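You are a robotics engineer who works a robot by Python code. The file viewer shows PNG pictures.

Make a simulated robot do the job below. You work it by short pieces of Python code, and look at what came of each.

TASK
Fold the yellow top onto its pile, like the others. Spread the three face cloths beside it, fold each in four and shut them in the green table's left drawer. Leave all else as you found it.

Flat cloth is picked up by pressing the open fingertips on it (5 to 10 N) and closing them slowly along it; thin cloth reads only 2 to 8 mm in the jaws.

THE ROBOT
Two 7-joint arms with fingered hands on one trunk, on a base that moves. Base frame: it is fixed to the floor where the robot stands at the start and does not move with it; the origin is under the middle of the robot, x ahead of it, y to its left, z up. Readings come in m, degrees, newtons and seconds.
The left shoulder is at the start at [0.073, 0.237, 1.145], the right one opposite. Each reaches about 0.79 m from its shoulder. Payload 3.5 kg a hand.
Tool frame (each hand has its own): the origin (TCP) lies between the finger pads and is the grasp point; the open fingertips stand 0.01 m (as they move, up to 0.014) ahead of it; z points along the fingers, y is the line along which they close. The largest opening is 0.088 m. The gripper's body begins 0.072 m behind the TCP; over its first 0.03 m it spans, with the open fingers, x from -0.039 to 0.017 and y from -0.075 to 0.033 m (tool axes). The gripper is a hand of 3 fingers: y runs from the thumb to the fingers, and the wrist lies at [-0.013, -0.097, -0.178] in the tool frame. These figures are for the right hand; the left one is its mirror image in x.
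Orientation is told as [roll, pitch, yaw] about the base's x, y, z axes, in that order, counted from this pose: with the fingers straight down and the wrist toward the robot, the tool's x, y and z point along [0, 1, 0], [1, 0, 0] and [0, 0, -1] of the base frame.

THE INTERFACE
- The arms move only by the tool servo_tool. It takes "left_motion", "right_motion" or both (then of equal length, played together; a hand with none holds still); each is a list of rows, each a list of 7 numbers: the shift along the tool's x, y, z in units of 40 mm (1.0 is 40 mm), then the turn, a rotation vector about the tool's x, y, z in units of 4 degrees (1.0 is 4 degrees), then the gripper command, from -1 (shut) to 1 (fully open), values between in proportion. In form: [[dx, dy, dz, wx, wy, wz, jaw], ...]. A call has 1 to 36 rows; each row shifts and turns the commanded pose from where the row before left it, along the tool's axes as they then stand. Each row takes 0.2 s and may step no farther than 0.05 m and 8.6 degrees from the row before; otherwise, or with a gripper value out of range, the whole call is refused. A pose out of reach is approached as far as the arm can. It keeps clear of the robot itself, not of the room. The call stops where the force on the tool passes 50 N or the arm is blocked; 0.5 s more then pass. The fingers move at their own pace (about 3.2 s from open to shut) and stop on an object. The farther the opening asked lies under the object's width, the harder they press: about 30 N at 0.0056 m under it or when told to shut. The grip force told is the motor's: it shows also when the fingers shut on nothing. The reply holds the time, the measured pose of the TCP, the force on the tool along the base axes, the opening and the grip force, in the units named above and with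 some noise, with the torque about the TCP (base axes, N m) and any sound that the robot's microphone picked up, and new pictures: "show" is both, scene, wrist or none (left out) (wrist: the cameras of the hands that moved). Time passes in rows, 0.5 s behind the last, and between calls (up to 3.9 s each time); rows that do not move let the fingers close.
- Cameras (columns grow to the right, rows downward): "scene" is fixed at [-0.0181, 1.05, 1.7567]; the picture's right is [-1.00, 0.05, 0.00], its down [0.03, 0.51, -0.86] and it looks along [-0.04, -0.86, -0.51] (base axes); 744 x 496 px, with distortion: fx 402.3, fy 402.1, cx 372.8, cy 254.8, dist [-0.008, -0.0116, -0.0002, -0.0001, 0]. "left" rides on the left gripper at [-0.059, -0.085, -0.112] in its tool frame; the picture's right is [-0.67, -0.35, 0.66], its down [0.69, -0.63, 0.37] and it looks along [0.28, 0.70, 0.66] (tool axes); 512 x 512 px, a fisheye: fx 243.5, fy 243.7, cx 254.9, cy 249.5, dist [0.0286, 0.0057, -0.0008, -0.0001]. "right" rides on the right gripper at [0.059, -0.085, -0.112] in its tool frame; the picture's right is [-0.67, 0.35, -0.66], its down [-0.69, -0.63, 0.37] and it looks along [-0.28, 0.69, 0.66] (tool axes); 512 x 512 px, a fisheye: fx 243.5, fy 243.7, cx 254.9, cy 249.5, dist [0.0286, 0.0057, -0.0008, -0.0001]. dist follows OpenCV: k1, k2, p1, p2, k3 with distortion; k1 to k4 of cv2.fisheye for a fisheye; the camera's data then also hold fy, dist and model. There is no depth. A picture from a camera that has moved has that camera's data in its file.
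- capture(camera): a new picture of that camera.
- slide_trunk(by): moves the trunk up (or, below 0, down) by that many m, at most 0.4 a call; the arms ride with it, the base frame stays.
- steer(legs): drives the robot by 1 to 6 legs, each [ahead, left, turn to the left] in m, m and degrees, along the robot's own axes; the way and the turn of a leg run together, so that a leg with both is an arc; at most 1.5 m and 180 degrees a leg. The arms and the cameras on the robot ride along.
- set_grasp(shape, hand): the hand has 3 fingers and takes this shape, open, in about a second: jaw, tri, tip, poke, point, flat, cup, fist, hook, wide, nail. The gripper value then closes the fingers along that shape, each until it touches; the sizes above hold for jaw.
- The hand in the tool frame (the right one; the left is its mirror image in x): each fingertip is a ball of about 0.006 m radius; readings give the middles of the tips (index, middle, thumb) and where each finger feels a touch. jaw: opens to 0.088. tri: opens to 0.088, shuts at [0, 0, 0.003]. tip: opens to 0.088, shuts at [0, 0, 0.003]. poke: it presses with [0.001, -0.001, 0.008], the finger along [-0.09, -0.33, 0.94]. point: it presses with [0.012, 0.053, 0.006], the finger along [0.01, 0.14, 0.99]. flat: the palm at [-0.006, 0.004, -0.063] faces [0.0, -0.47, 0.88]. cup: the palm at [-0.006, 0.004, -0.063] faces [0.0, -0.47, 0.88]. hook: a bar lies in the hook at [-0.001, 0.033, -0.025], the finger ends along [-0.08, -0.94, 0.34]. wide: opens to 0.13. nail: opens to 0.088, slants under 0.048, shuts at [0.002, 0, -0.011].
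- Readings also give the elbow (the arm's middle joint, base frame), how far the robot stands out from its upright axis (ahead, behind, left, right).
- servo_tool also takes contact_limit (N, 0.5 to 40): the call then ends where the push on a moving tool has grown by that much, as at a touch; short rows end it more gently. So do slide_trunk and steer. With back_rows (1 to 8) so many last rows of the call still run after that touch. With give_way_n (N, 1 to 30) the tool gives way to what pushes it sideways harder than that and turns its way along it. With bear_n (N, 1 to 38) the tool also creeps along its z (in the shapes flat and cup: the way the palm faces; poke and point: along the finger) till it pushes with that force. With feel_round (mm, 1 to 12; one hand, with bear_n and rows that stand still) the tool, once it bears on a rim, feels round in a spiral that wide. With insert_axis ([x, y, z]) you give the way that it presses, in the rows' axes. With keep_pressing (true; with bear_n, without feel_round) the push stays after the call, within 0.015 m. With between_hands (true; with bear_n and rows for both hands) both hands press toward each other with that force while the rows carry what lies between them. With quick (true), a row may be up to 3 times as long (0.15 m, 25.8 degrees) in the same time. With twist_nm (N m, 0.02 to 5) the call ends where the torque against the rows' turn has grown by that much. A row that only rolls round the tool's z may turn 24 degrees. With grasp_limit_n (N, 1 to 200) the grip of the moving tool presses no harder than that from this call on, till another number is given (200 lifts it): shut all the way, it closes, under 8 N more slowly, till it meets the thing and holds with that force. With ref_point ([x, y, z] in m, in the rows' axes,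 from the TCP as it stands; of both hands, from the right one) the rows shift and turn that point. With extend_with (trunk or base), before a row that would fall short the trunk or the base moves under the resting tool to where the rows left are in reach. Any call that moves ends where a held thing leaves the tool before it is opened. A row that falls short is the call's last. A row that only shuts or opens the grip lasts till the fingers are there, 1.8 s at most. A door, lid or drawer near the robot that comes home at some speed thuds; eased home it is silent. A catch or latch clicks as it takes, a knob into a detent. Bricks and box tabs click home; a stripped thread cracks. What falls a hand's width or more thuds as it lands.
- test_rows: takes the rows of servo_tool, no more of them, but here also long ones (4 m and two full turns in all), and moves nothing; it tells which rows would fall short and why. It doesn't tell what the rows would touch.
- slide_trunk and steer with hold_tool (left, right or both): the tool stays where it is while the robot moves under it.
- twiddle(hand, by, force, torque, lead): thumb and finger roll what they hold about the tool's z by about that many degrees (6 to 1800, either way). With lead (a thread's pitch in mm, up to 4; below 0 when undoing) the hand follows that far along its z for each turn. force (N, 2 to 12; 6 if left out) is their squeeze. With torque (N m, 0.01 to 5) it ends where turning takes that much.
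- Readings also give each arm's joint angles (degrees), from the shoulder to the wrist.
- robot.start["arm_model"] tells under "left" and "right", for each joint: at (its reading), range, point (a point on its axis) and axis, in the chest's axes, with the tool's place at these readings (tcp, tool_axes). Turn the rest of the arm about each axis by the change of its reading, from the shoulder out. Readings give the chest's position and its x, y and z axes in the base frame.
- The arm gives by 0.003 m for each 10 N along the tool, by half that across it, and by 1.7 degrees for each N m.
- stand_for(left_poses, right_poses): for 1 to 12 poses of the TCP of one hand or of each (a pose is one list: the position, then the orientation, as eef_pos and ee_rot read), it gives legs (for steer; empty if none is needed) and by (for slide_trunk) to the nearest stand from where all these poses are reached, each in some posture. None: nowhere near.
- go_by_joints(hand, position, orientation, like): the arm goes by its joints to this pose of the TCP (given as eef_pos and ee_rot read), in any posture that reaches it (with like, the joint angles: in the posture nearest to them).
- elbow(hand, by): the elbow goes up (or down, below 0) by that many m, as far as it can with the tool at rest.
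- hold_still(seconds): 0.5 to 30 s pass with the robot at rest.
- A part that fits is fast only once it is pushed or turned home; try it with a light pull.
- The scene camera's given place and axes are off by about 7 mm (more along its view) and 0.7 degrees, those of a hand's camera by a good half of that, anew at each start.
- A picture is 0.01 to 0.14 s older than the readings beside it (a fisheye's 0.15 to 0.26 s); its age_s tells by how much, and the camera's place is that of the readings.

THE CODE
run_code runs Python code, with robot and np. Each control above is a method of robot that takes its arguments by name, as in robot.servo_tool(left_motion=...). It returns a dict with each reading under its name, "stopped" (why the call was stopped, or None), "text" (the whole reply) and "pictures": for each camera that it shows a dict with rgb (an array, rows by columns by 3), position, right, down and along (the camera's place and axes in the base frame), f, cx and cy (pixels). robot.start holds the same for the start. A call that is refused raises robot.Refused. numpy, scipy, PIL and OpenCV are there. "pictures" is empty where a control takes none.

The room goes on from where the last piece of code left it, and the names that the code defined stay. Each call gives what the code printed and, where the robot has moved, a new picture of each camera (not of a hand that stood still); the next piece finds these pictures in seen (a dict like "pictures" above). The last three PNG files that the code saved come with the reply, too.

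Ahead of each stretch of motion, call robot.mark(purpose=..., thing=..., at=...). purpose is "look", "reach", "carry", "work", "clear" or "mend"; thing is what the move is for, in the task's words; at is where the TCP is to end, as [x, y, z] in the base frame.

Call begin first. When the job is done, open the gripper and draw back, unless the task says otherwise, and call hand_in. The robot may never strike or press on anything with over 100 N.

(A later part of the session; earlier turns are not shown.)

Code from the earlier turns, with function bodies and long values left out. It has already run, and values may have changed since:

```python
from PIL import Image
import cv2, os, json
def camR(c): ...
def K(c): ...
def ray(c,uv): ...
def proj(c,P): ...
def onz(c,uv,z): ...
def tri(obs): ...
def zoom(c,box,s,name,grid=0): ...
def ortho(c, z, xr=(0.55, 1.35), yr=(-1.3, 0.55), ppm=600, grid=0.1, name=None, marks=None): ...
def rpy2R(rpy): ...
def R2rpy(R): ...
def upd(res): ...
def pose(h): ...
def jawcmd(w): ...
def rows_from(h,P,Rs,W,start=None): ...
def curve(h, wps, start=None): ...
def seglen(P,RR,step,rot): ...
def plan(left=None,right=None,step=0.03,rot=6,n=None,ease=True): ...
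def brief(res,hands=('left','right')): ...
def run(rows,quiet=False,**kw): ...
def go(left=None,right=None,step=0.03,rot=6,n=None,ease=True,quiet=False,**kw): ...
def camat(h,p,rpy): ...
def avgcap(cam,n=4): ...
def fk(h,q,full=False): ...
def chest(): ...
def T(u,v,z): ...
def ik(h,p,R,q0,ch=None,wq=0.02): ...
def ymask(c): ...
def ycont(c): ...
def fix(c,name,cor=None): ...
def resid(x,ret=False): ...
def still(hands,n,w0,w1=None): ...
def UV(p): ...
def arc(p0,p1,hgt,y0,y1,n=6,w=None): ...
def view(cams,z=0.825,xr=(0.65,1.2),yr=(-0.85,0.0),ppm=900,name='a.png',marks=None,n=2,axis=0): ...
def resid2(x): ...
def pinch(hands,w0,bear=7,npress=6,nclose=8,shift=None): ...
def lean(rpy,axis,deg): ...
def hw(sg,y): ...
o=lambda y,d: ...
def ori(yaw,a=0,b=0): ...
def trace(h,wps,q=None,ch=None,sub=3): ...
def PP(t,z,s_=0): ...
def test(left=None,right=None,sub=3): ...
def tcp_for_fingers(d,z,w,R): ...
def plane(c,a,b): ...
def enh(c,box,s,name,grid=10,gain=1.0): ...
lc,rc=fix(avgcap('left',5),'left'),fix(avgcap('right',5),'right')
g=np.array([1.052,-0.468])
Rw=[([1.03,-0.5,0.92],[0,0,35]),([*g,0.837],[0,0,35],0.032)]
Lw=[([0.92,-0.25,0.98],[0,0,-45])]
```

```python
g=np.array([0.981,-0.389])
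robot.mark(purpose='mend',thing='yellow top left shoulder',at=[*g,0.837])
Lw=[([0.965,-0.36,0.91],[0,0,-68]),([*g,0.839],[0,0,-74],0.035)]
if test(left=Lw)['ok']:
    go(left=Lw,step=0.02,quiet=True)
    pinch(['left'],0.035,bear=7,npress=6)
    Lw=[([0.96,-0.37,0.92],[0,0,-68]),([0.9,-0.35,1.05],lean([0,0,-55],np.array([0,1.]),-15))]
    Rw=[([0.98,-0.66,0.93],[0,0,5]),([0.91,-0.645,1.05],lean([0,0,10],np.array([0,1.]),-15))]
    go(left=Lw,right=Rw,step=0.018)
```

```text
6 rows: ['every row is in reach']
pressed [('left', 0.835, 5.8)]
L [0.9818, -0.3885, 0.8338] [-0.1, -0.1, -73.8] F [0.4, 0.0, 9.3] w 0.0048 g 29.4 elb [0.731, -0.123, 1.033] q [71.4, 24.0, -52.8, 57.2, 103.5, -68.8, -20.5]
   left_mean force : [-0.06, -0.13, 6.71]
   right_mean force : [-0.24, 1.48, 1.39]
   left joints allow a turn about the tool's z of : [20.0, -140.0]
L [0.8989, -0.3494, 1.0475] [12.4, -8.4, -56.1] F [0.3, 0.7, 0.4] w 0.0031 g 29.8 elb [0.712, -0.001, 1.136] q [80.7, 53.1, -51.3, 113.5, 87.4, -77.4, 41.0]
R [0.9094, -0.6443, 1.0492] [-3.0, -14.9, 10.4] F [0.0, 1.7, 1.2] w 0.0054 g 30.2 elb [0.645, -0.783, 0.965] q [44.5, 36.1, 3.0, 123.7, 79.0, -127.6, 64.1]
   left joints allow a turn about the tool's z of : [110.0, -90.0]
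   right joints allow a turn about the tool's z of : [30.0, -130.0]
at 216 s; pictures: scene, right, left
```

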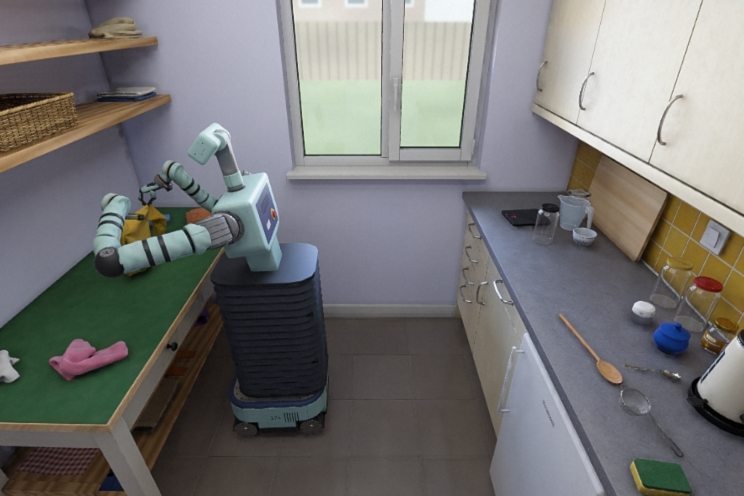

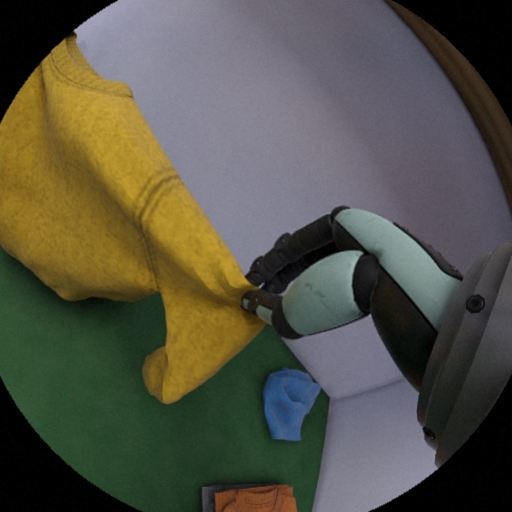

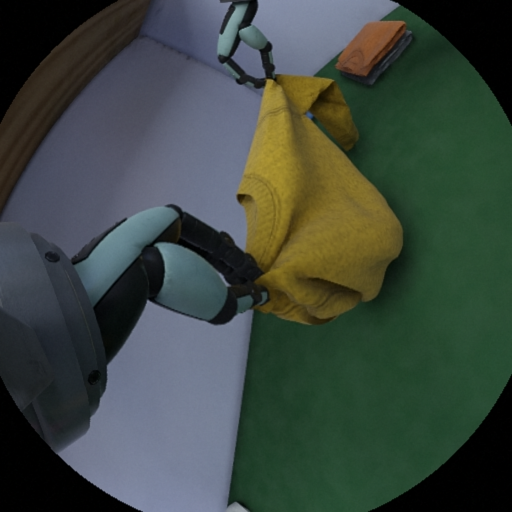

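```python
Y=np.array([0,1.])
Lw=[([0.93,-0.35,1.16],lean([0,0,-48],Y,-32)),([1.0,-0.345,1.215],lean([0,0,-45],Y,-45))]
Rw=[([0.945,-0.645,1.16],lean([0,0,12],Y,-30)),([1.02,-0.64,1.215],lean([0,0,12],Y,-42))]
trace('left',Lw);trace('right',Rw)
if test(left=Lw,right=Rw)['ok']: go(left=Lw,right=Rw,step=0.02)
```

```text
[ 0.93 -0.35  1.16] [ 92.  55. -51. 113.  78. -78.  49.] err 0.0 elb [ 0.71 -0.01  1.19] wr [ 0.79 -0.27  1.28] cam [ 0.78 -0.33  1.2 ]
[ 1.    -0.345  1.215] [ 93.  52. -50. 101.  64. -68.  40.] err 0.0 elb [ 0.72 -0.02  1.19] wr [ 0.83 -0.27  1.3 ] cam [ 0.85 -0.33  1.22]
[ 0.945 -0.645  1.16 ] [ 59.  66. -15. 119.  75. -91.  64.] err 0.0 elb [ 0.64 -0.87  1.11] wr [ 0.78 -0.68  1.27] cam [ 0.81 -0.6   1.21]
[ 1.02  -0.64   1.215] [ 69.  62. -23. 105.  60. -75.  54.] err 0.0 elb [ 0.67 -0.84  1.12] wr [ 0.83 -0.67  1.29] cam [ 0.87 -0.6   1.23]
6 rows: ['every row is in reach']
L [1.0006, -0.3453, 1.2155] [35.5, -30.0, -54.6] F [0.1, -0.4, 0.1] w 0.0031 g 30.3 elb [0.727, -0.029, 1.178] q [90.8, 49.9, -45.5, 102.1, 63.8, -72.0, 38.6]
R [1.0208, -0.6404, 1.2153] [-10.3, -40.8, 15.7] F [-1.1, 4.3, -0.1] w 0.0054 g 30.3 elb [0.713, -0.746, 1.037] q [64.3, 33.8, 4.7, 104.9, 54.4, -96.8, 35.9]
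   left joints allow a turn about the tool's z of : [250.0, -130.0]
   right joints allow a turn about the tool's z of : [140.0, -270.0]
at 221 s; pictures: scene, right, left
```

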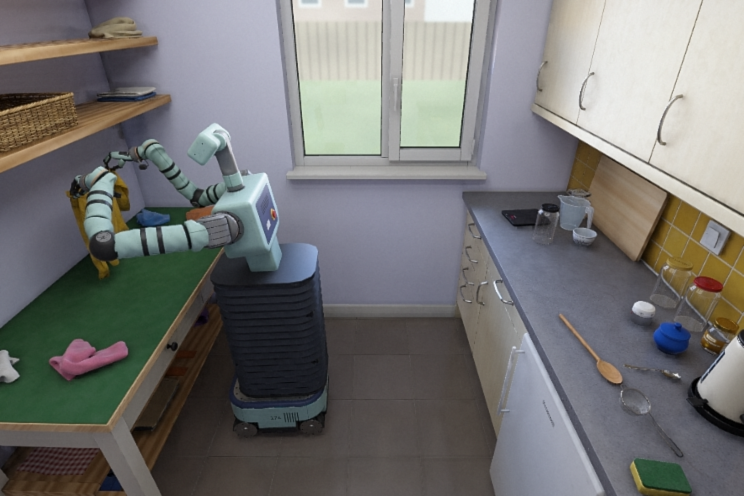

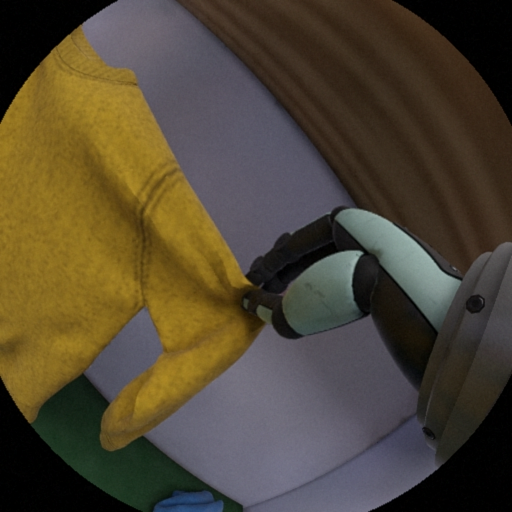

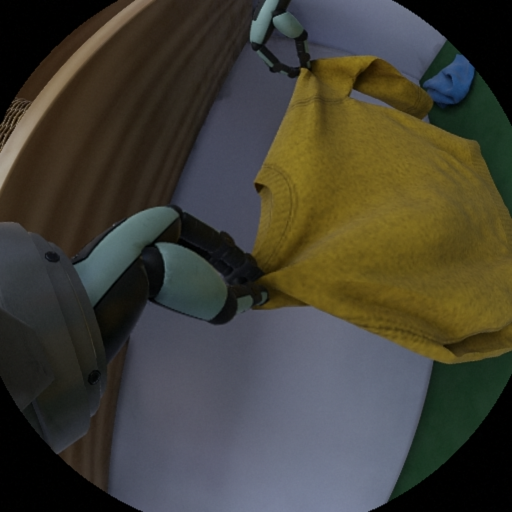

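```python
def two(path,yl,yr):
    Lw=[([x,yl,z],lean([0,0,a],Y,d)) for x,z,d,a,b in path]; Rw=[([x+0.01,yr,z],lean([0,0,b],Y,d)) for x,z,d,a,b in path]; return Lw,Rw
Lw,Rw=two([(1.07,1.18,-45,-45,12),(1.04,1.09,-40,-45,12),(0.93,0.98,-28,-48,14),(0.8,0.9,-10,-52,18),(0.70,0.86,0,-55,20)],-0.36,-0.66)
trace('right',Rw)
if test(left=Lw,right=Rw)['ok']: 
    go(left=Lw,right=Rw,step=0.022)
    cs=view(['scene','left','right'],ppm=900,xr=(0.6,1.22),yr=(-0.8,-0.15),z=0.828,axis=1)
```

```text
[ 1.08 -0.66  1.18] [ 62.  38.  -1.  92.  47. -72.  26.] err 0.0 elb [ 0.7  -0.76  1.03] wr [ 0.89 -0.69  1.24] cam [ 0.93 -0.62  1.19]
[ 1.05 -0.66  1.09] [ 49.  39.  -4. 101.  46. -71.  31.] err 0.0 elb [ 0.66 -0.79  0.99] wr [ 0.86 -0.69  1.17] cam [ 0.9  -0.62  1.11]
[ 0.94 -0.66  0.98] [ 29.  45.  -5. 121.  51. -78.  42.] err 0.0 elb [ 0.57 -0.83  0.95] wr [ 0.78 -0.7   1.09] cam [ 0.8  -0.62  1.03]
[ 0.81 -0.66  0.9 ] [ 11.  59.  -8. 136.  63. -82.  53.] err 0.0 elb [ 0.49 -0.89  0.98] wr [ 0.69 -0.7   1.06] cam [ 0.69 -0.63  0.99]
[ 0.71 -0.66  0.86] [ -5.  68.  -6. 144.  63. -77.  57.] err 0.028 elb [ 0.43 -0.91  1.02] wr [ 0.62 -0.71  1.04] cam [ 0.61 -0.63  0.97]
15 rows: ['right hand would fall short: row 15 (row 15: joint 4 at its end (1 is at the shoulder); short by 0.027 m and 3.0 degrees; another posture of the arm reaches the last pose; with extend_with the robot looks for a place from which the rows are in reach)']
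at 226 s; pictures: scene
```

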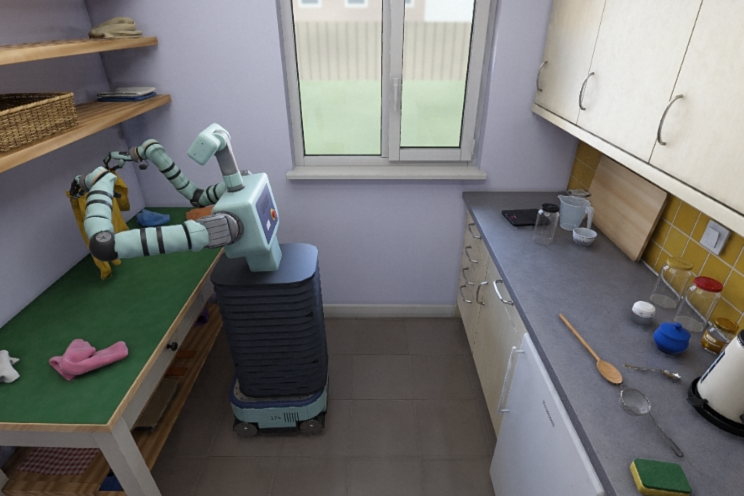

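```python
Lw,Rw=two([(1.07,1.18,-45,-45,12),(1.04,1.09,-40,-45,14),(0.93,0.98,-26,-48,22),(0.8,0.9,-6,-52,35),(0.705,0.858,8,-58,45)],-0.36,-0.66)
if test(left=Lw,right=Rw)['ok']: 
    go(left=Lw,right=Rw,step=0.022)
    cs=view(['scene','left','right'],ppm=800,xr=(0.6,1.22),yr=(-0.8,-0.15),z=0.828,axis=1)
```

```text
15 rows: ['every row is in reach']
L [0.7038, -0.3602, 0.8587] [-6.6, 4.2, -58.0] F [-0.1, -0.8, 0.9] w 0.0031 g 30.3 elb [0.666, 0.015, 1.019] q [56.4, 49.1, -63.5, 134.8, 72.7, -78.9, 60.1]
R [0.7147, -0.6597, 0.8577] [5.7, 5.5, 45.1] F [1.5, 0.9, 0.9] w 0.0034 g 30.2 elb [0.443, -0.87, 0.946] q [1.7, 50.8, 3.6, 134.8, 97.8, -99.4, 23.7]
   left joints allow a turn about the tool's z of : [290.0, -60.0]
   right joints allow a turn about the tool's z of : [30.0, -270.0]
at 234 s; pictures: scene, right, left, a.png
```

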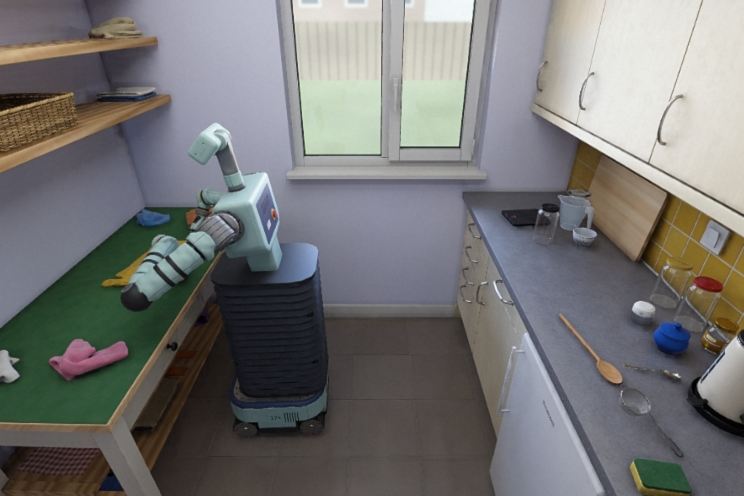

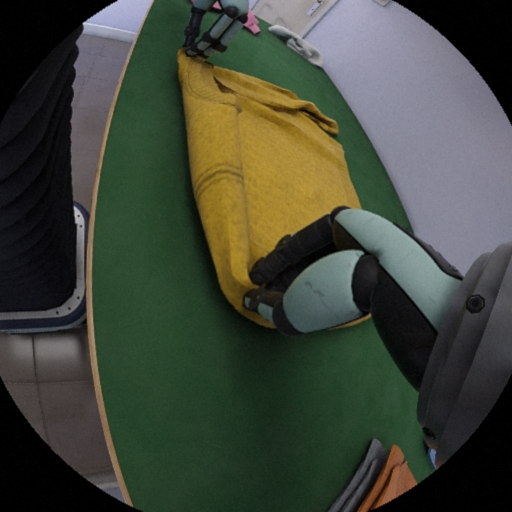

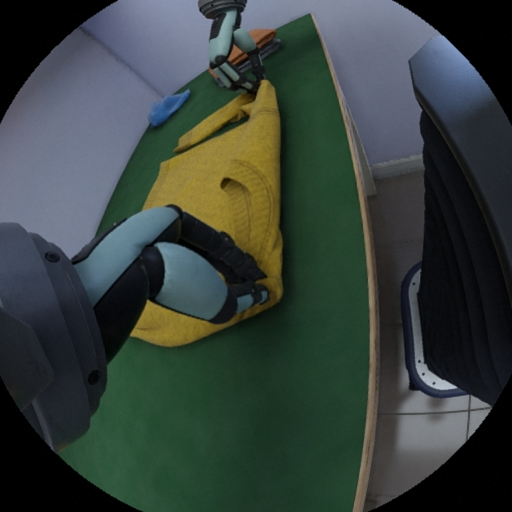

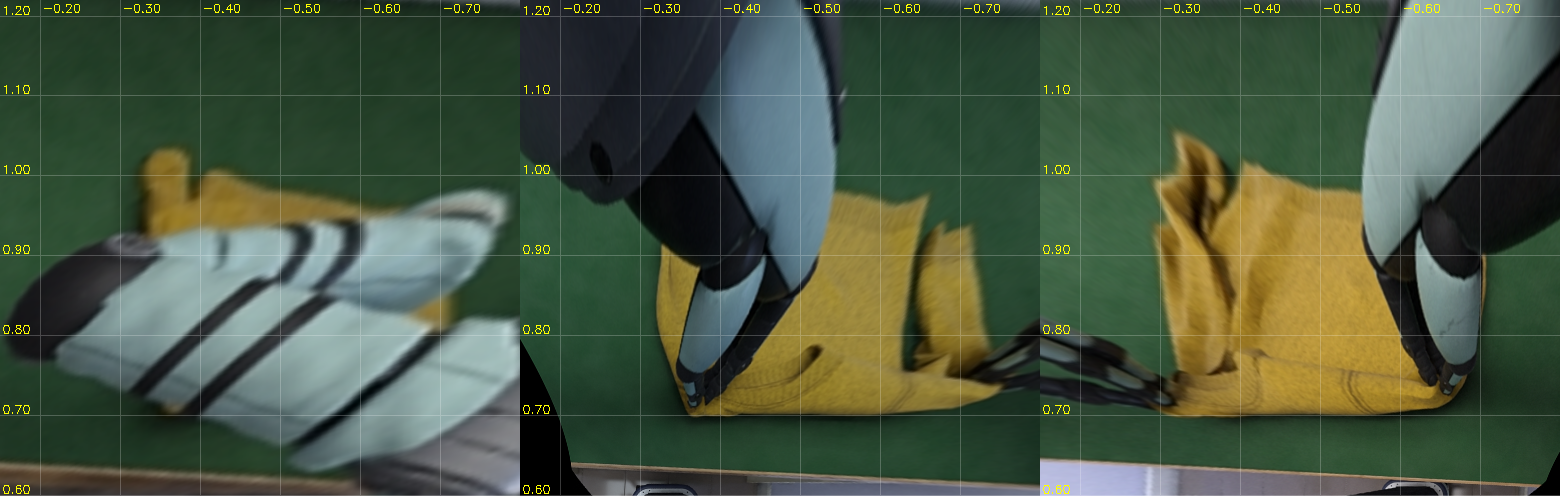

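```python
run(still(['left','right'],5,0.003,0.035),quiet=True)
go(left=[([0.70,-0.355,0.9],None),([0.8,-0.25,1.02],[0,0,-35])],right=[([0.71,-0.665,0.9],None),([0.8,-0.72,1.02],[0,0,35])],step=0.025)
cs=view(['left','right'],ppm=1300,xr=(0.6,1.1),yr=(-0.78,-0.24),z=0.828,axis=1)
```

```text
L [0.801, -0.2488, 1.0196] [-0.4, 0.0, -35.0] F [-1.6, 0.9, 1.6] w 0.0347 g 0.1 elb [0.63, 0.086, 1.158] q [71.6, 75.5, -46.6, 134.9, 97.8, -82.2, 67.6]
R [0.8002, -0.7197, 1.0203] [-0.1, 0.1, 35.0] F [0.5, 0.2, 0.7] w 0.033 g 0.1 elb [0.516, -0.917, 1.054] q [20.4, 71.3, 14.0, 124.0, 116.8, -101.3, 34.8]
   left joints allow a turn about the tool's z of : [100.0, -70.0]
   right joints allow a turn about the tool's z of : [90.0, -70.0]
at 242 s; pictures: scene, right, left, a.png
```

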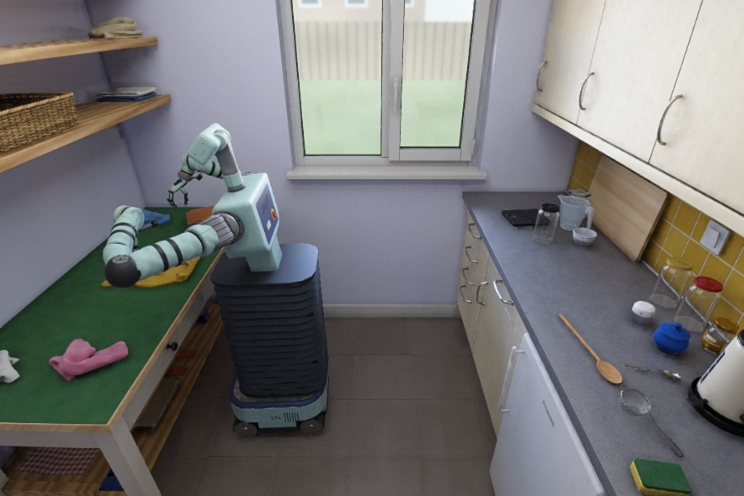

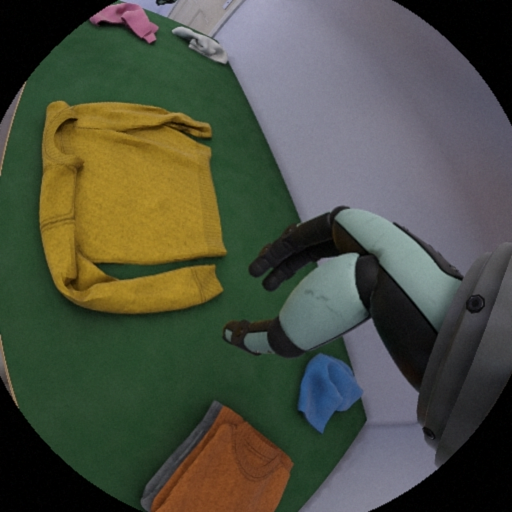

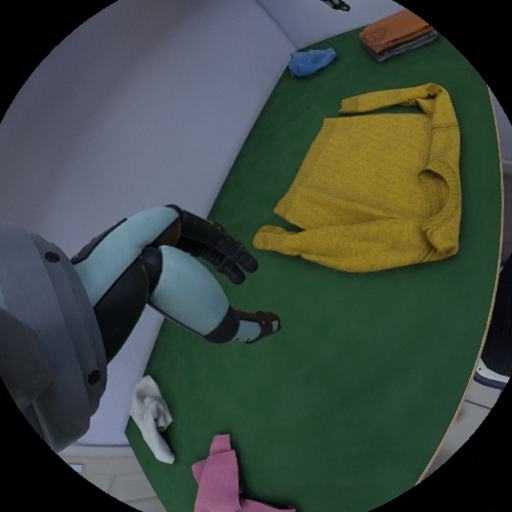

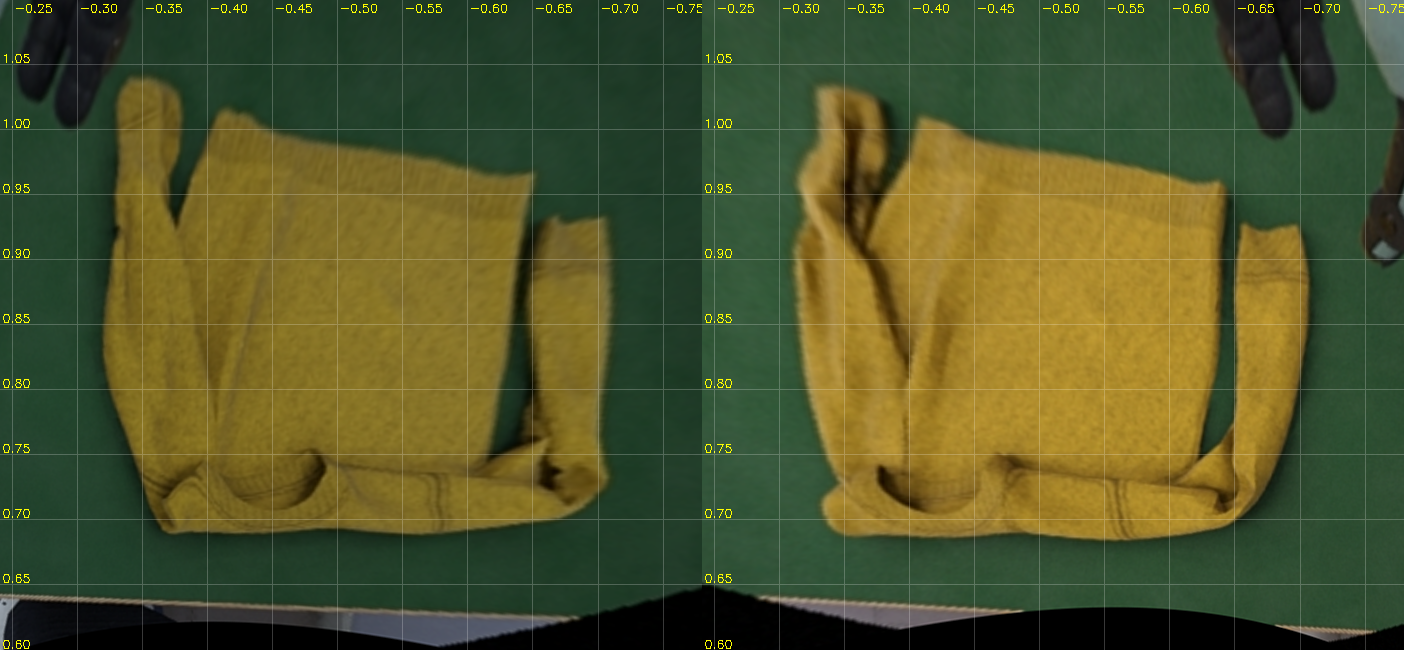

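```python
gl=np.array([0.982,-0.424]); gr=np.array([0.941,-0.622])
robot.mark(purpose='mend',thing='yellow top hem',at=[*gl,0.835])
Lw=[([0.95,-0.39,0.92],[0,0,-25]),([*gl,0.837],[0,0,-22],0.033)]; Rw=[([0.92,-0.64,0.92],[0,0,10]),([*gr,0.836],[0,0,0],0.033)]
def two2(path):
    Lw=[([x,yc+hw_,z],lean([0,0,a],Y,d)) for x,yc,hw_,z,d,a,b in path]; Rw=[([x,yc-hw_,z],lean([0,0,b],Y,d)) for x,yc,hw_,z,d,a,b in path]; return Lw,Rw
up=[(0.93,-0.51,0.108,0.95,0,-25,15),(0.83,-0.48,0.113,1.1,-8,-35,30),(0.77,-0.46,0.113,1.2,-12,-40,38)]
L2,R2=two2(up)
t=test(left=Lw+L2,right=Rw+R2)
if t['ok']:
    go(left=Lw,right=Rw,step=0.022,quiet=True)
    pinch(['left','right'],0.033,bear=7,npress=5)
    go(left=L2,right=R2,step=0.02)
```

```text
15 rows: ['every row is in reach']
pressed [('left', 0.8328, 4.2), ('right', 0.8338, 6.4)]
L [0.9812, -0.4246, 0.8313] [0.2, 0.1, -22.3] F [1.2, 1.6, 7.6] w 0.0031 g 29.9 elb [0.735, -0.139, 1.037] q [74.0, 22.0, -65.1, 71.8, 60.8, -70.2, 66.3]
R [0.9409, -0.6229, 0.8313] [0.0, -0.5, 0.2] F [-0.4, -3.0, 9.8] w 0.0024 g 30.0 elb [0.614, -0.801, 0.95] q [38.0, 41.4, -27.0, 102.0, 54.5, -91.4, 67.3]
   left_mean force : [0.45, 0.83, 6.69]
   left_touch : [[-0.0088, 0.0082, 0.0075], None, None]
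   right_mean force : [1.54, 0.42, 6.58]
   right_touch : [None, [-0.0103, 0.0039, 0.0095], None]
   left joints allow a turn about the tool's z of : [70.0, -70.0]
   right joints allow a turn about the tool's z of : [120.0, -140.0]
L [0.7701, -0.3473, 1.1979] [7.6, -8.9, -40.6] F [-0.7, 1.2, -0.1] w 0.0027 g 30.1 elb [0.691, -0.005, 1.265] q [107.0, 60.6, -45.7, 127.4, 117.7, -103.8, 85.4]
R [0.773, -0.5721, 1.1969] [-7.2, -9.0, 38.6] F [1.0, 2.4, 0.4] w 0.001 g 29.1 elb [0.638, -0.869, 1.187] q [78.1, 73.6, -13.4, 130.5, 129.7, -113.7, 72.7]
   left joints allow a turn about the tool's z of : [80.0, -100.0]
   right joints allow a turn about the tool's z of : [100.0, -60.0]
at 260 s; pictures: scene, right, left
```

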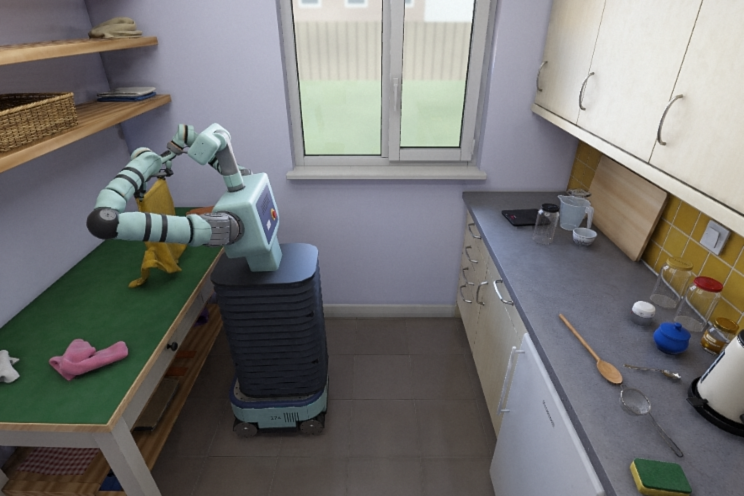

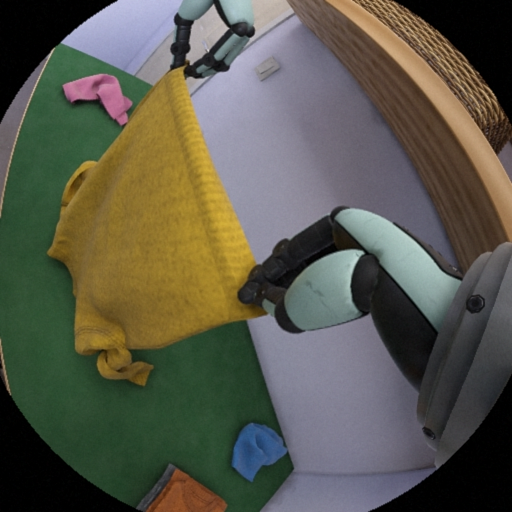

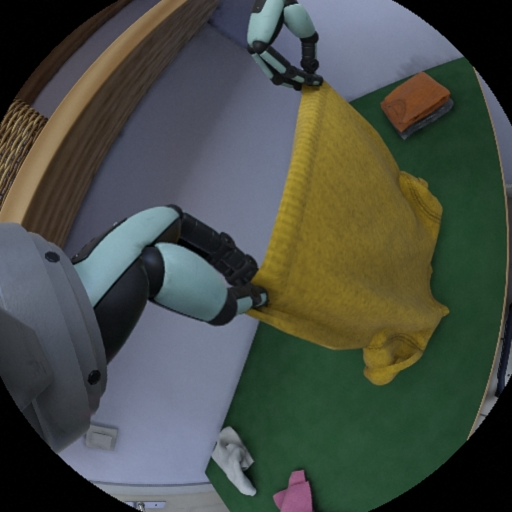

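```python
dn=[(0.735,-0.455,0.113,1.185,-6,-45,45),(0.75,-0.455,0.113,1.145,-6,-42,42),(0.83,-0.452,0.113,1.065,-8,-35,32),(0.93,-0.449,0.113,0.965,-6,-28,20),(1.01,-0.446,0.113,0.88,-4,-22,12),(1.035,-0.445,0.113,0.843,0,-20,10)]
L2,R2=two2(dn)
t=test(left=L2,right=R2)
if t['ok']:
    go(left=L2,right=R2,step=0.02)
    cs=view(['left','right','scene'],ppm=800,xr=(0.6,1.15),yr=(-0.8,-0.15),z=0.828,axis=1)
```

```text
18 rows: ['every row is in reach']
L [1.0369, -0.3324, 0.844] [0.1, -0.1, -20.1] F [-1.9, 2.1, 1.4] w 0.0027 g 30.0 elb [0.73, -0.098, 1.04] q [71.5, 29.2, -57.0, 66.5, 65.6, -66.3, 50.4]
R [1.0355, -0.5578, 0.8433] [0.1, -0.2, 9.8] F [0.5, 1.2, 0.4] w 0.0007 g 29.7 elb [0.69, -0.727, 0.982] q [55.8, 30.2, -30.8, 74.5, 55.8, -80.6, 48.4]
   left joints allow a turn about the tool's z of : [50.0, -70.0]
   right joints allow a turn about the tool's z of : [90.0, -70.0]
at 267 s; pictures: scene, right, left, a.png
```

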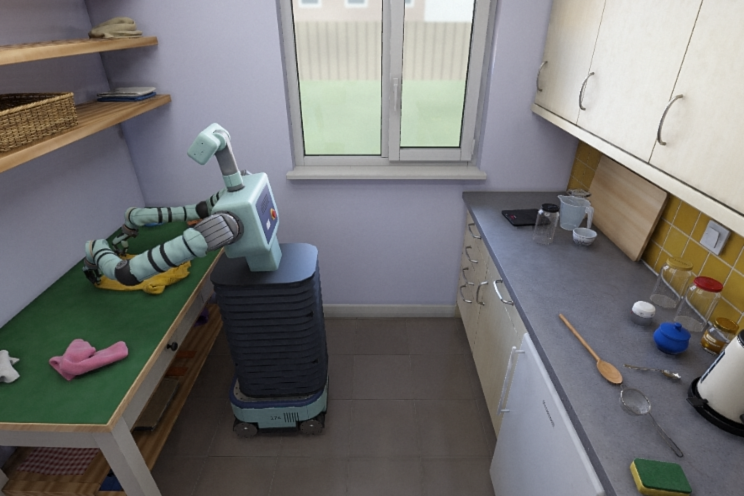

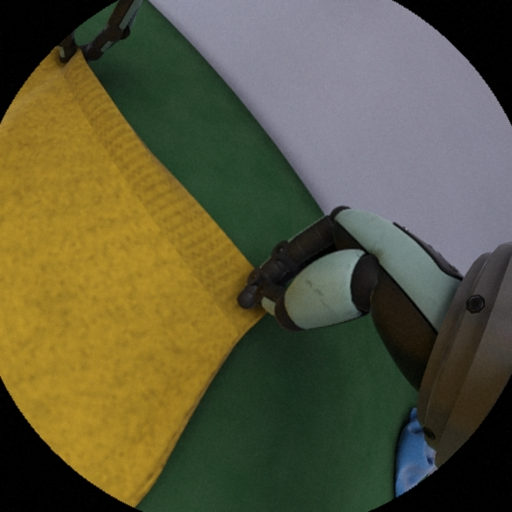

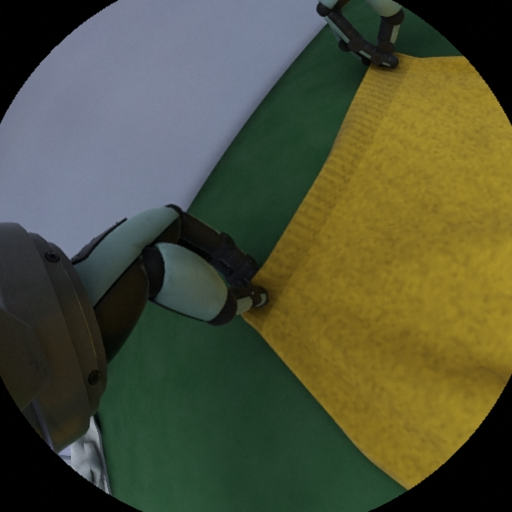

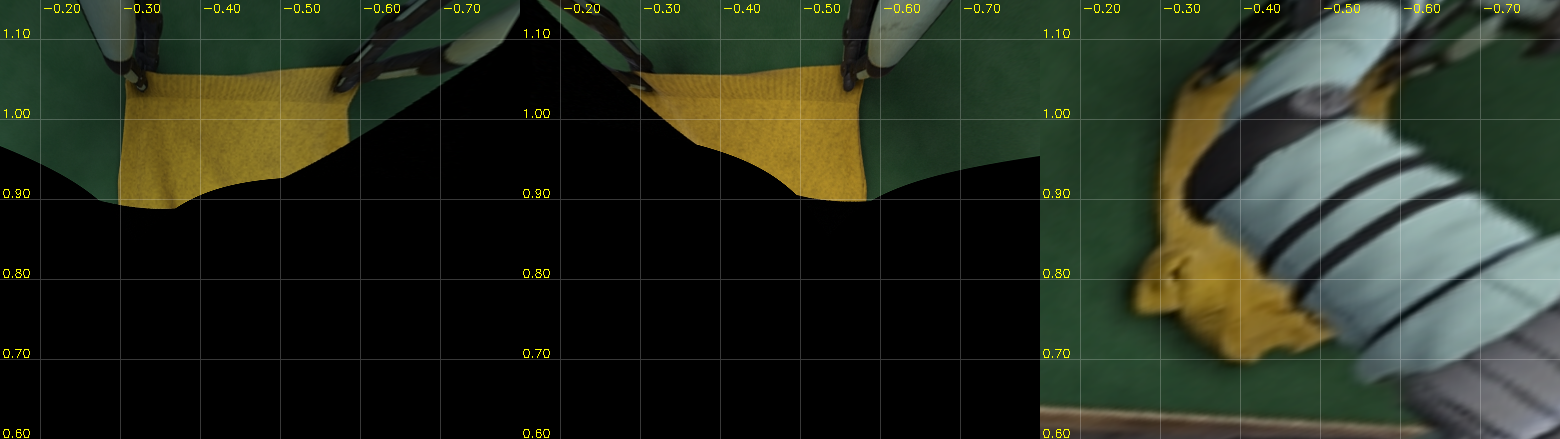

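```python
run(still(['left','right'],6,0.002,0.036),quiet=True)
go(left=[([1.03,-0.33,0.89],None),([0.79,-0.2,1.0],[0,0,-40])],right=[([1.03,-0.56,0.89],None),([0.8,-0.7,1.0],[0,0,40])],step=0.028)
cs=view(['left','right'],ppm=1300,xr=(0.62,1.1),yr=(-0.75,-0.2),z=0.828,axis=1)
```

```text
L [0.7883, -0.2005, 0.9989] [0.1, -0.2, -39.9] F [-1.0, -0.5, 1.9] w 0.033 g 0.1 elb [0.574, 0.118, 1.151] q [55.1, 84.4, -35.9, 136.2, 99.1, -72.5, 49.2]
R [0.8005, -0.7006, 1.0009] [0.1, 0.1, 40.3] F [0.2, -0.4, 0.1] w 0.0343 g 0.0 elb [0.524, -0.91, 1.04] q [21.9, 68.2, 9.6, 124.3, 115.1, -100.2, 30.5]
   left joints allow a turn about the tool's z of : [90.0, -70.0]
   right joints allow a turn about the tool's z of : [90.0, -70.0]
at 275 s; pictures: scene, right, left, a.png
```

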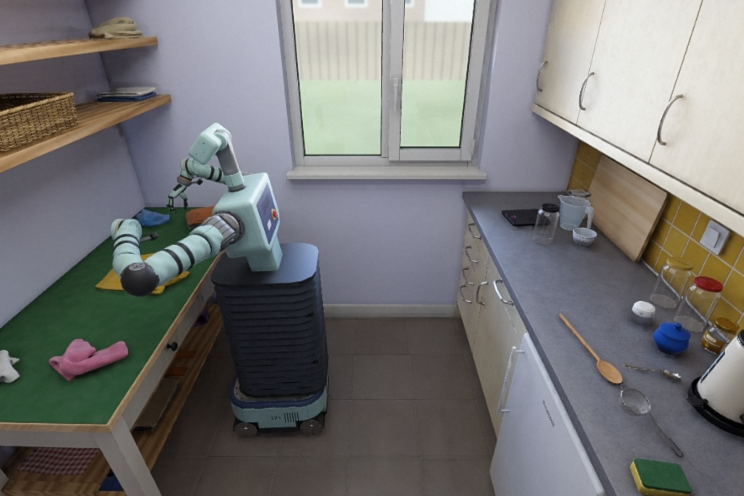

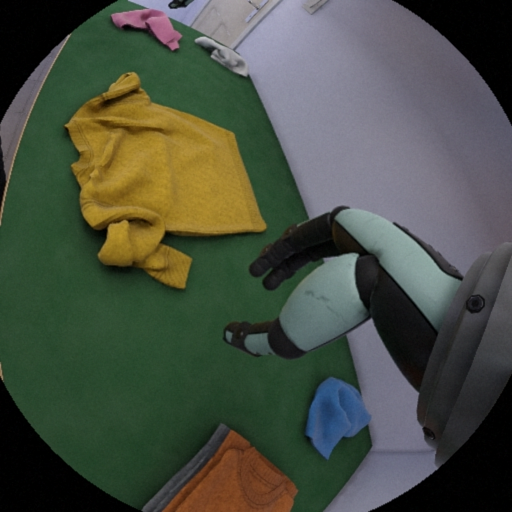

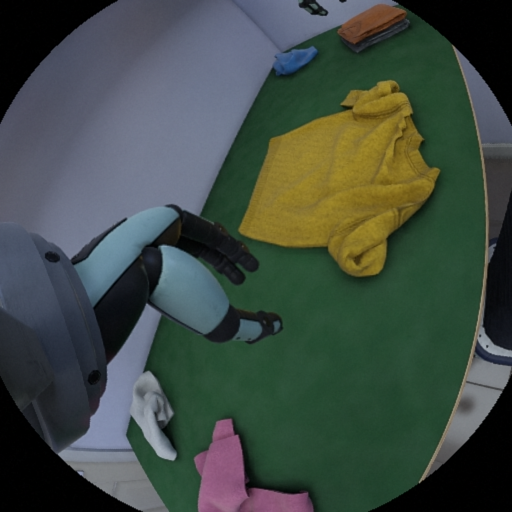

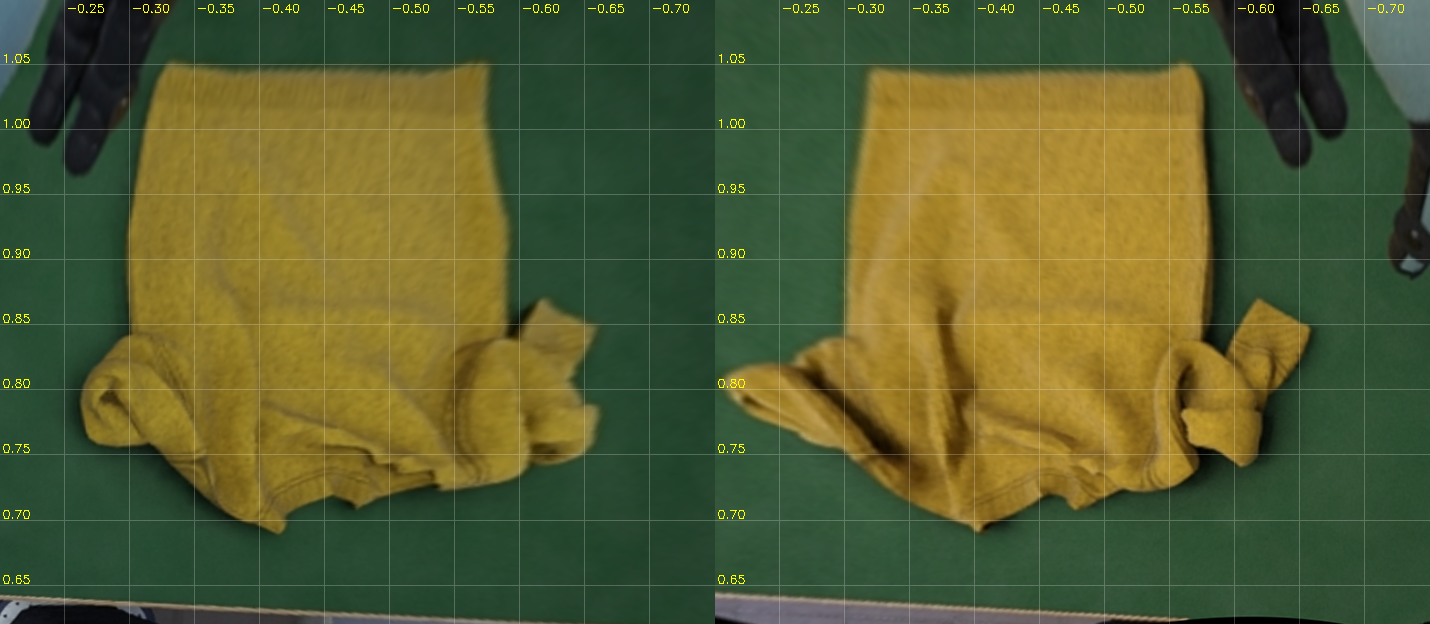

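```python
lc,rc=fix(avgcap('left',5),'left'),fix(avgcap('right',5),'right')
enh(lc,(305,140,445,285),6,'a.png'); enh(rc,(60,65,210,295),4,'b.png');
```

```text
at 275 s; pictures: a.png, b.png
```

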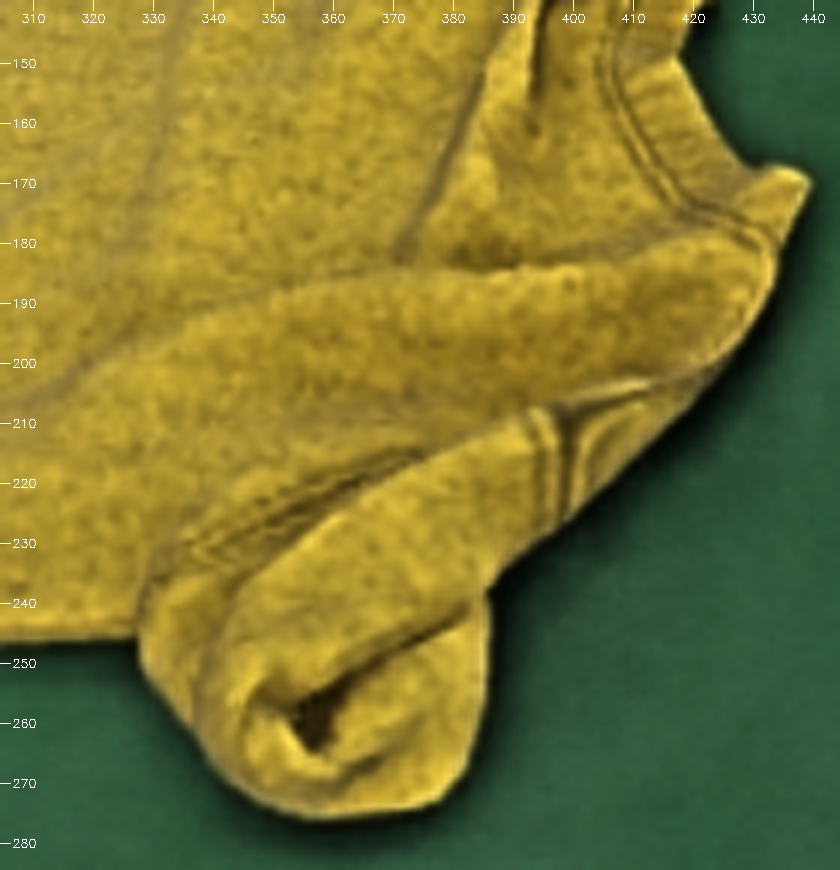

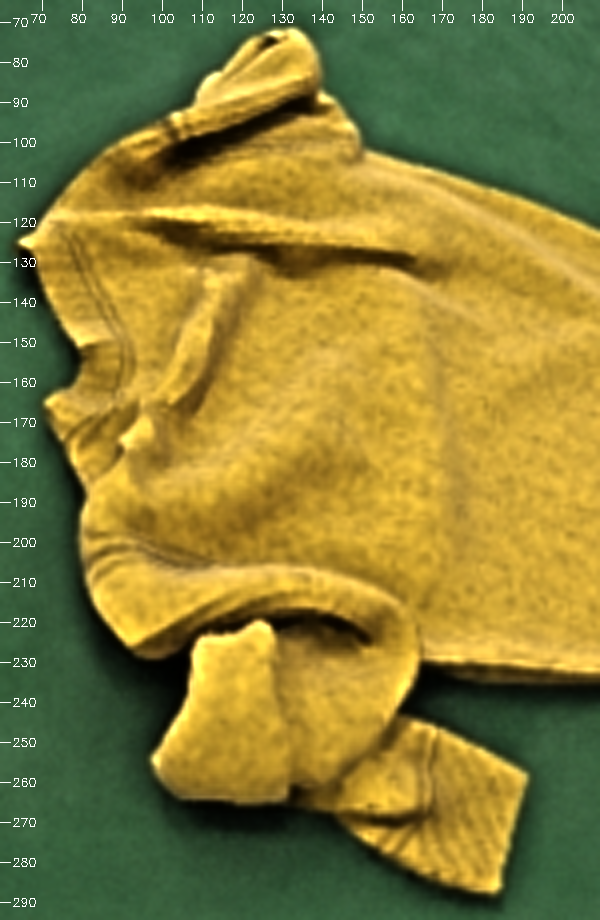

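```python
print(tri([(lc,(356,259)),(rc,(127,74))]))
print(onz(lc,[(385,245),(383,265),(372,274),(352,275),(330,250),(399,224)],0.835))
print(onz(rc,[(191,258),(184,287),(165,244),(160,280)],0.825))
```

```text
(array([ 0.7818, -0.2742,  0.8588]), array([0.0006, 0.0006]))
[[ 0.7572 -0.3024  0.835 ]
 [ 0.756  -0.2769  0.835 ]
 [ 0.7679 -0.2647  0.835 ]
 [ 0.7937 -0.261   0.835 ]
 [ 0.833  -0.2926  0.835 ]
 [ 0.7421 -0.3308  0.835 ]]
[[ 0.8712 -0.6163  0.825 ]
 [ 0.8496 -0.656   0.825 ]
 [ 0.8352 -0.5936  0.825 ]
 [ 0.8176 -0.6425  0.825 ]]
at 275 s; pictures: none, as the robot has not moved
```

```python
gl=np.array([0.765,-0.277]); gr=np.array([0.840,-0.626])
robot.mark(purpose='mend',thing='yellow top sleeves',at=[*gl,0.837])
Lw=[([0.765,-0.265,0.91],[0,0,-25],0.042),([*gl,0.839],[0,0,-22])]; Rw=[([0.84,-0.64,0.91],[0,0,-12],0.032),([*gr,0.836],[0,0,-22])]
L2=[([0.77,-0.25,0.92],),([0.80,-0.17,0.96],[0,0,-15])]; R2=[([0.86,-0.66,0.9],),([0.9,-0.76,0.9],[0,0,-35])]
t=test(left=Lw+L2,right=Rw+R2)
if t['ok']:
    go(left=Lw,right=Rw,step=0.02,quiet=True)
    pinch(['left','right'],{'left':0.042,'right':0.032},bear=7,npress=5)
    go(left=L2,right=R2,step=0.016)
```

```text
12 rows: ['every row is in reach']
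pressed [('left', 0.8374, 5.2), ('right', 0.8344, 7.0)]
STOPPED: stopped in row 5 (left hand): the held thing left the tool; the commanded pose is now the measured one
L [0.7652, -0.2765, 0.8355] [-0.2, 0.0, -21.8] F [-2.1, 1.6, 4.0] w 0.0156 g 0.1 elb [0.621, 0.053, 1.008] q [46.1, 56.0, -59.9, 136.5, 53.3, -91.8, 91.5]
R [0.8408, -0.6268, 0.833] [-0.1, -0.2, -22.0] F [0.5, -2.1, 3.4] w 0.0088 g 9.6 elb [0.586, -0.836, 0.961] q [33.4, 49.5, -36.9, 124.3, 59.3, -119.0, 116.4]
   left_mean force : [0.51, 0.1, 6.0]
   right_mean force : [0.75, -0.64, 6.22]
   left joints allow a turn about the tool's z of : [300.0, -40.0]
   right joints allow a turn about the tool's z of : [20.0, -320.0]
   stopped in row 5 (left hand) : the held thing left the tool; the commanded pose is now the measured one
L [0.8, -0.1701, 0.959] [0.0, 0.1, -15.0] F [-0.9, 0.6, 1.8] w 0.0 g 3.1 elb [0.57, 0.12, 1.139] q [51.6, 84.0, -40.9, 139.4, 81.6, -81.1, 81.5]
R [0.8997, -0.7595, 0.8992] [-0.3, 0.0, -35.0] F [-0.3, 1.0, 0.5] w 0.001 g 29.8 elb [0.582, -0.876, 1.017] q [35.4, 60.9, -21.2, 111.7, 71.1, -114.8, 107.9]
   left joints allow a turn about the tool's z of : [120.0, -50.0]
   right joints allow a turn about the tool's z of : [40.0, -170.0]
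at 287 s; pictures: scene, right, left
```

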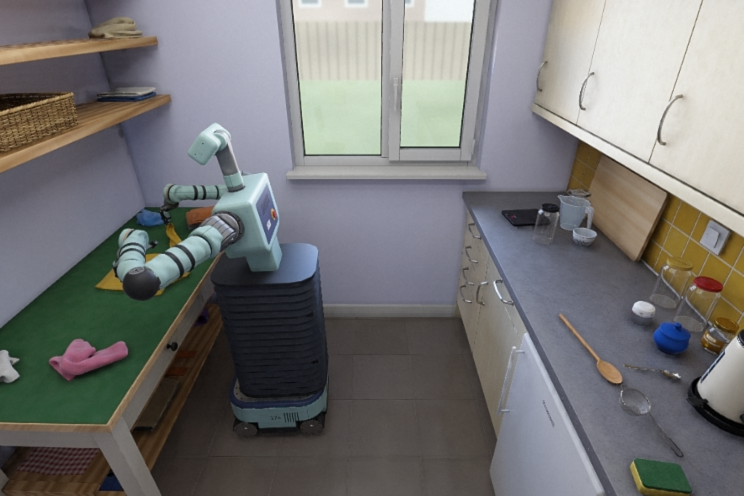

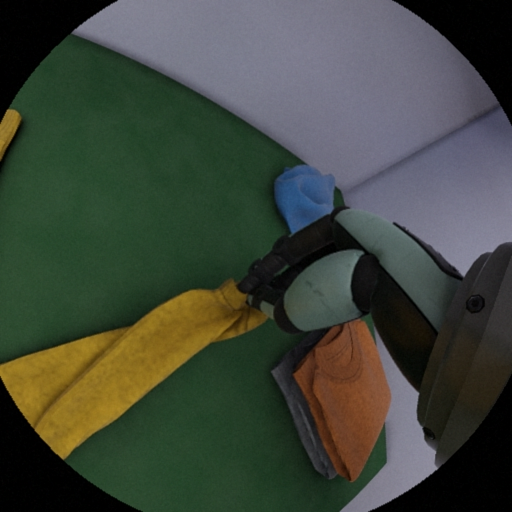

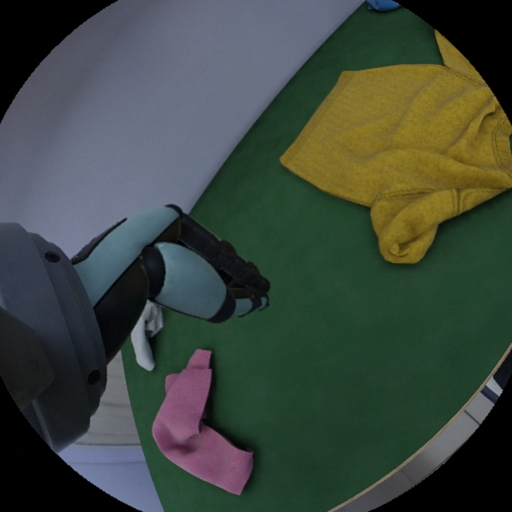

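```python
def pinch(hands,w0,bear=7,npress=5,nclose=8):
    W={h:(w0[h] if isinstance(w0,dict) else w0) for h in hands}
    r1_=run({h:[[0,0,0,0,0,0,jawcmd(W[h])]]*npress for h in hands},bear_n=bear,quiet=True)
    print('pressed',[(h,r1_[h+'_eef_pos'][2],r1_[h+'_ft_force'][2]) for h in hands])
    nclose=max(nclose,int(np.ceil(max(W.values())/0.0048)))
    res=run({h:[[0,0,0,0,0,0,jawcmd(x)] for x in np.linspace(W[h],0,nclose+1)[1:]]+[[0,0,0,0,0,0,-1]]*2 for h in hands},bear_n=bear)
    k=0
    while res['stopped'] and 'left the tool' in res['stopped'] and k<3:
        res=run({h:[[0,0,0,0,0,0,-1]]*5 for h in hands},bear_n=bear); k+=1
    return res
cs=view(['left'],ppm=1500,xr=(0.65,1.08),yr=(-0.62,-0.2),z=0.835,axis=1)
```

```text
at 289 s; pictures: a.png
```

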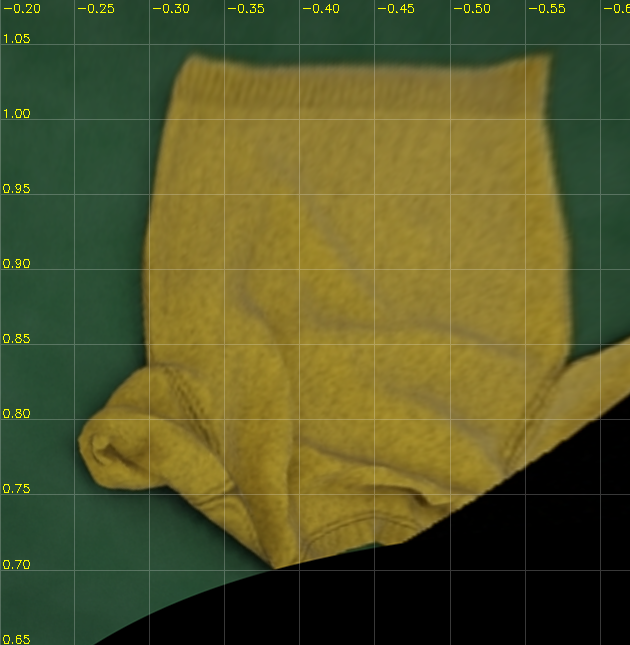

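```python
gl=np.array([0.779,-0.273])
Lw=[([0.785,-0.24,0.93],[0,0,-18],0.03),([0.78,-0.27,0.895],[0,0,-20],0.06)]
go(left=Lw,n=12,quiet=True)
go(left=[([*gl,0.837],[0,0,-20],0.06)],step=0.018,quiet=True)
res=pinch(['left'],0.06,bear=6,npress=4)
if res['left_width']>0.002:
    go(left=[([0.785,-0.25,0.89],),([0.81,-0.185,0.92],[0,0,-15])],step=0.016)
```

```text
pressed [('left', 0.8351, 3.3)]
L [0.7787, -0.2741, 0.8341] [0.1, -0.2, -20.2] F [0.4, 0.7, 6.1] w 0.0095 g 30.5 elb [0.624, 0.052, 1.01] q [47.0, 55.9, -59.9, 134.4, 53.3, -91.2, 91.7]
   left_mean force : [0.61, 1.69, 5.36]
   right_mean force : [-0.03, 1.09, 0.46]
   left joints allow a turn about the tool's z of : [300.0, -40.0]
L [0.8112, -0.1841, 0.9186] [-0.3, 0.0, -15.1] F [-1.6, -2.1, 1.2] w 0.0041 g 30.5 elb [0.587, 0.11, 1.106] q [49.9, 77.3, -46.3, 136.3, 72.4, -80.8, 82.8]
   left joints allow a turn about the tool's z of : [140.0, -50.0]
at 303 s; pictures: scene, left
```

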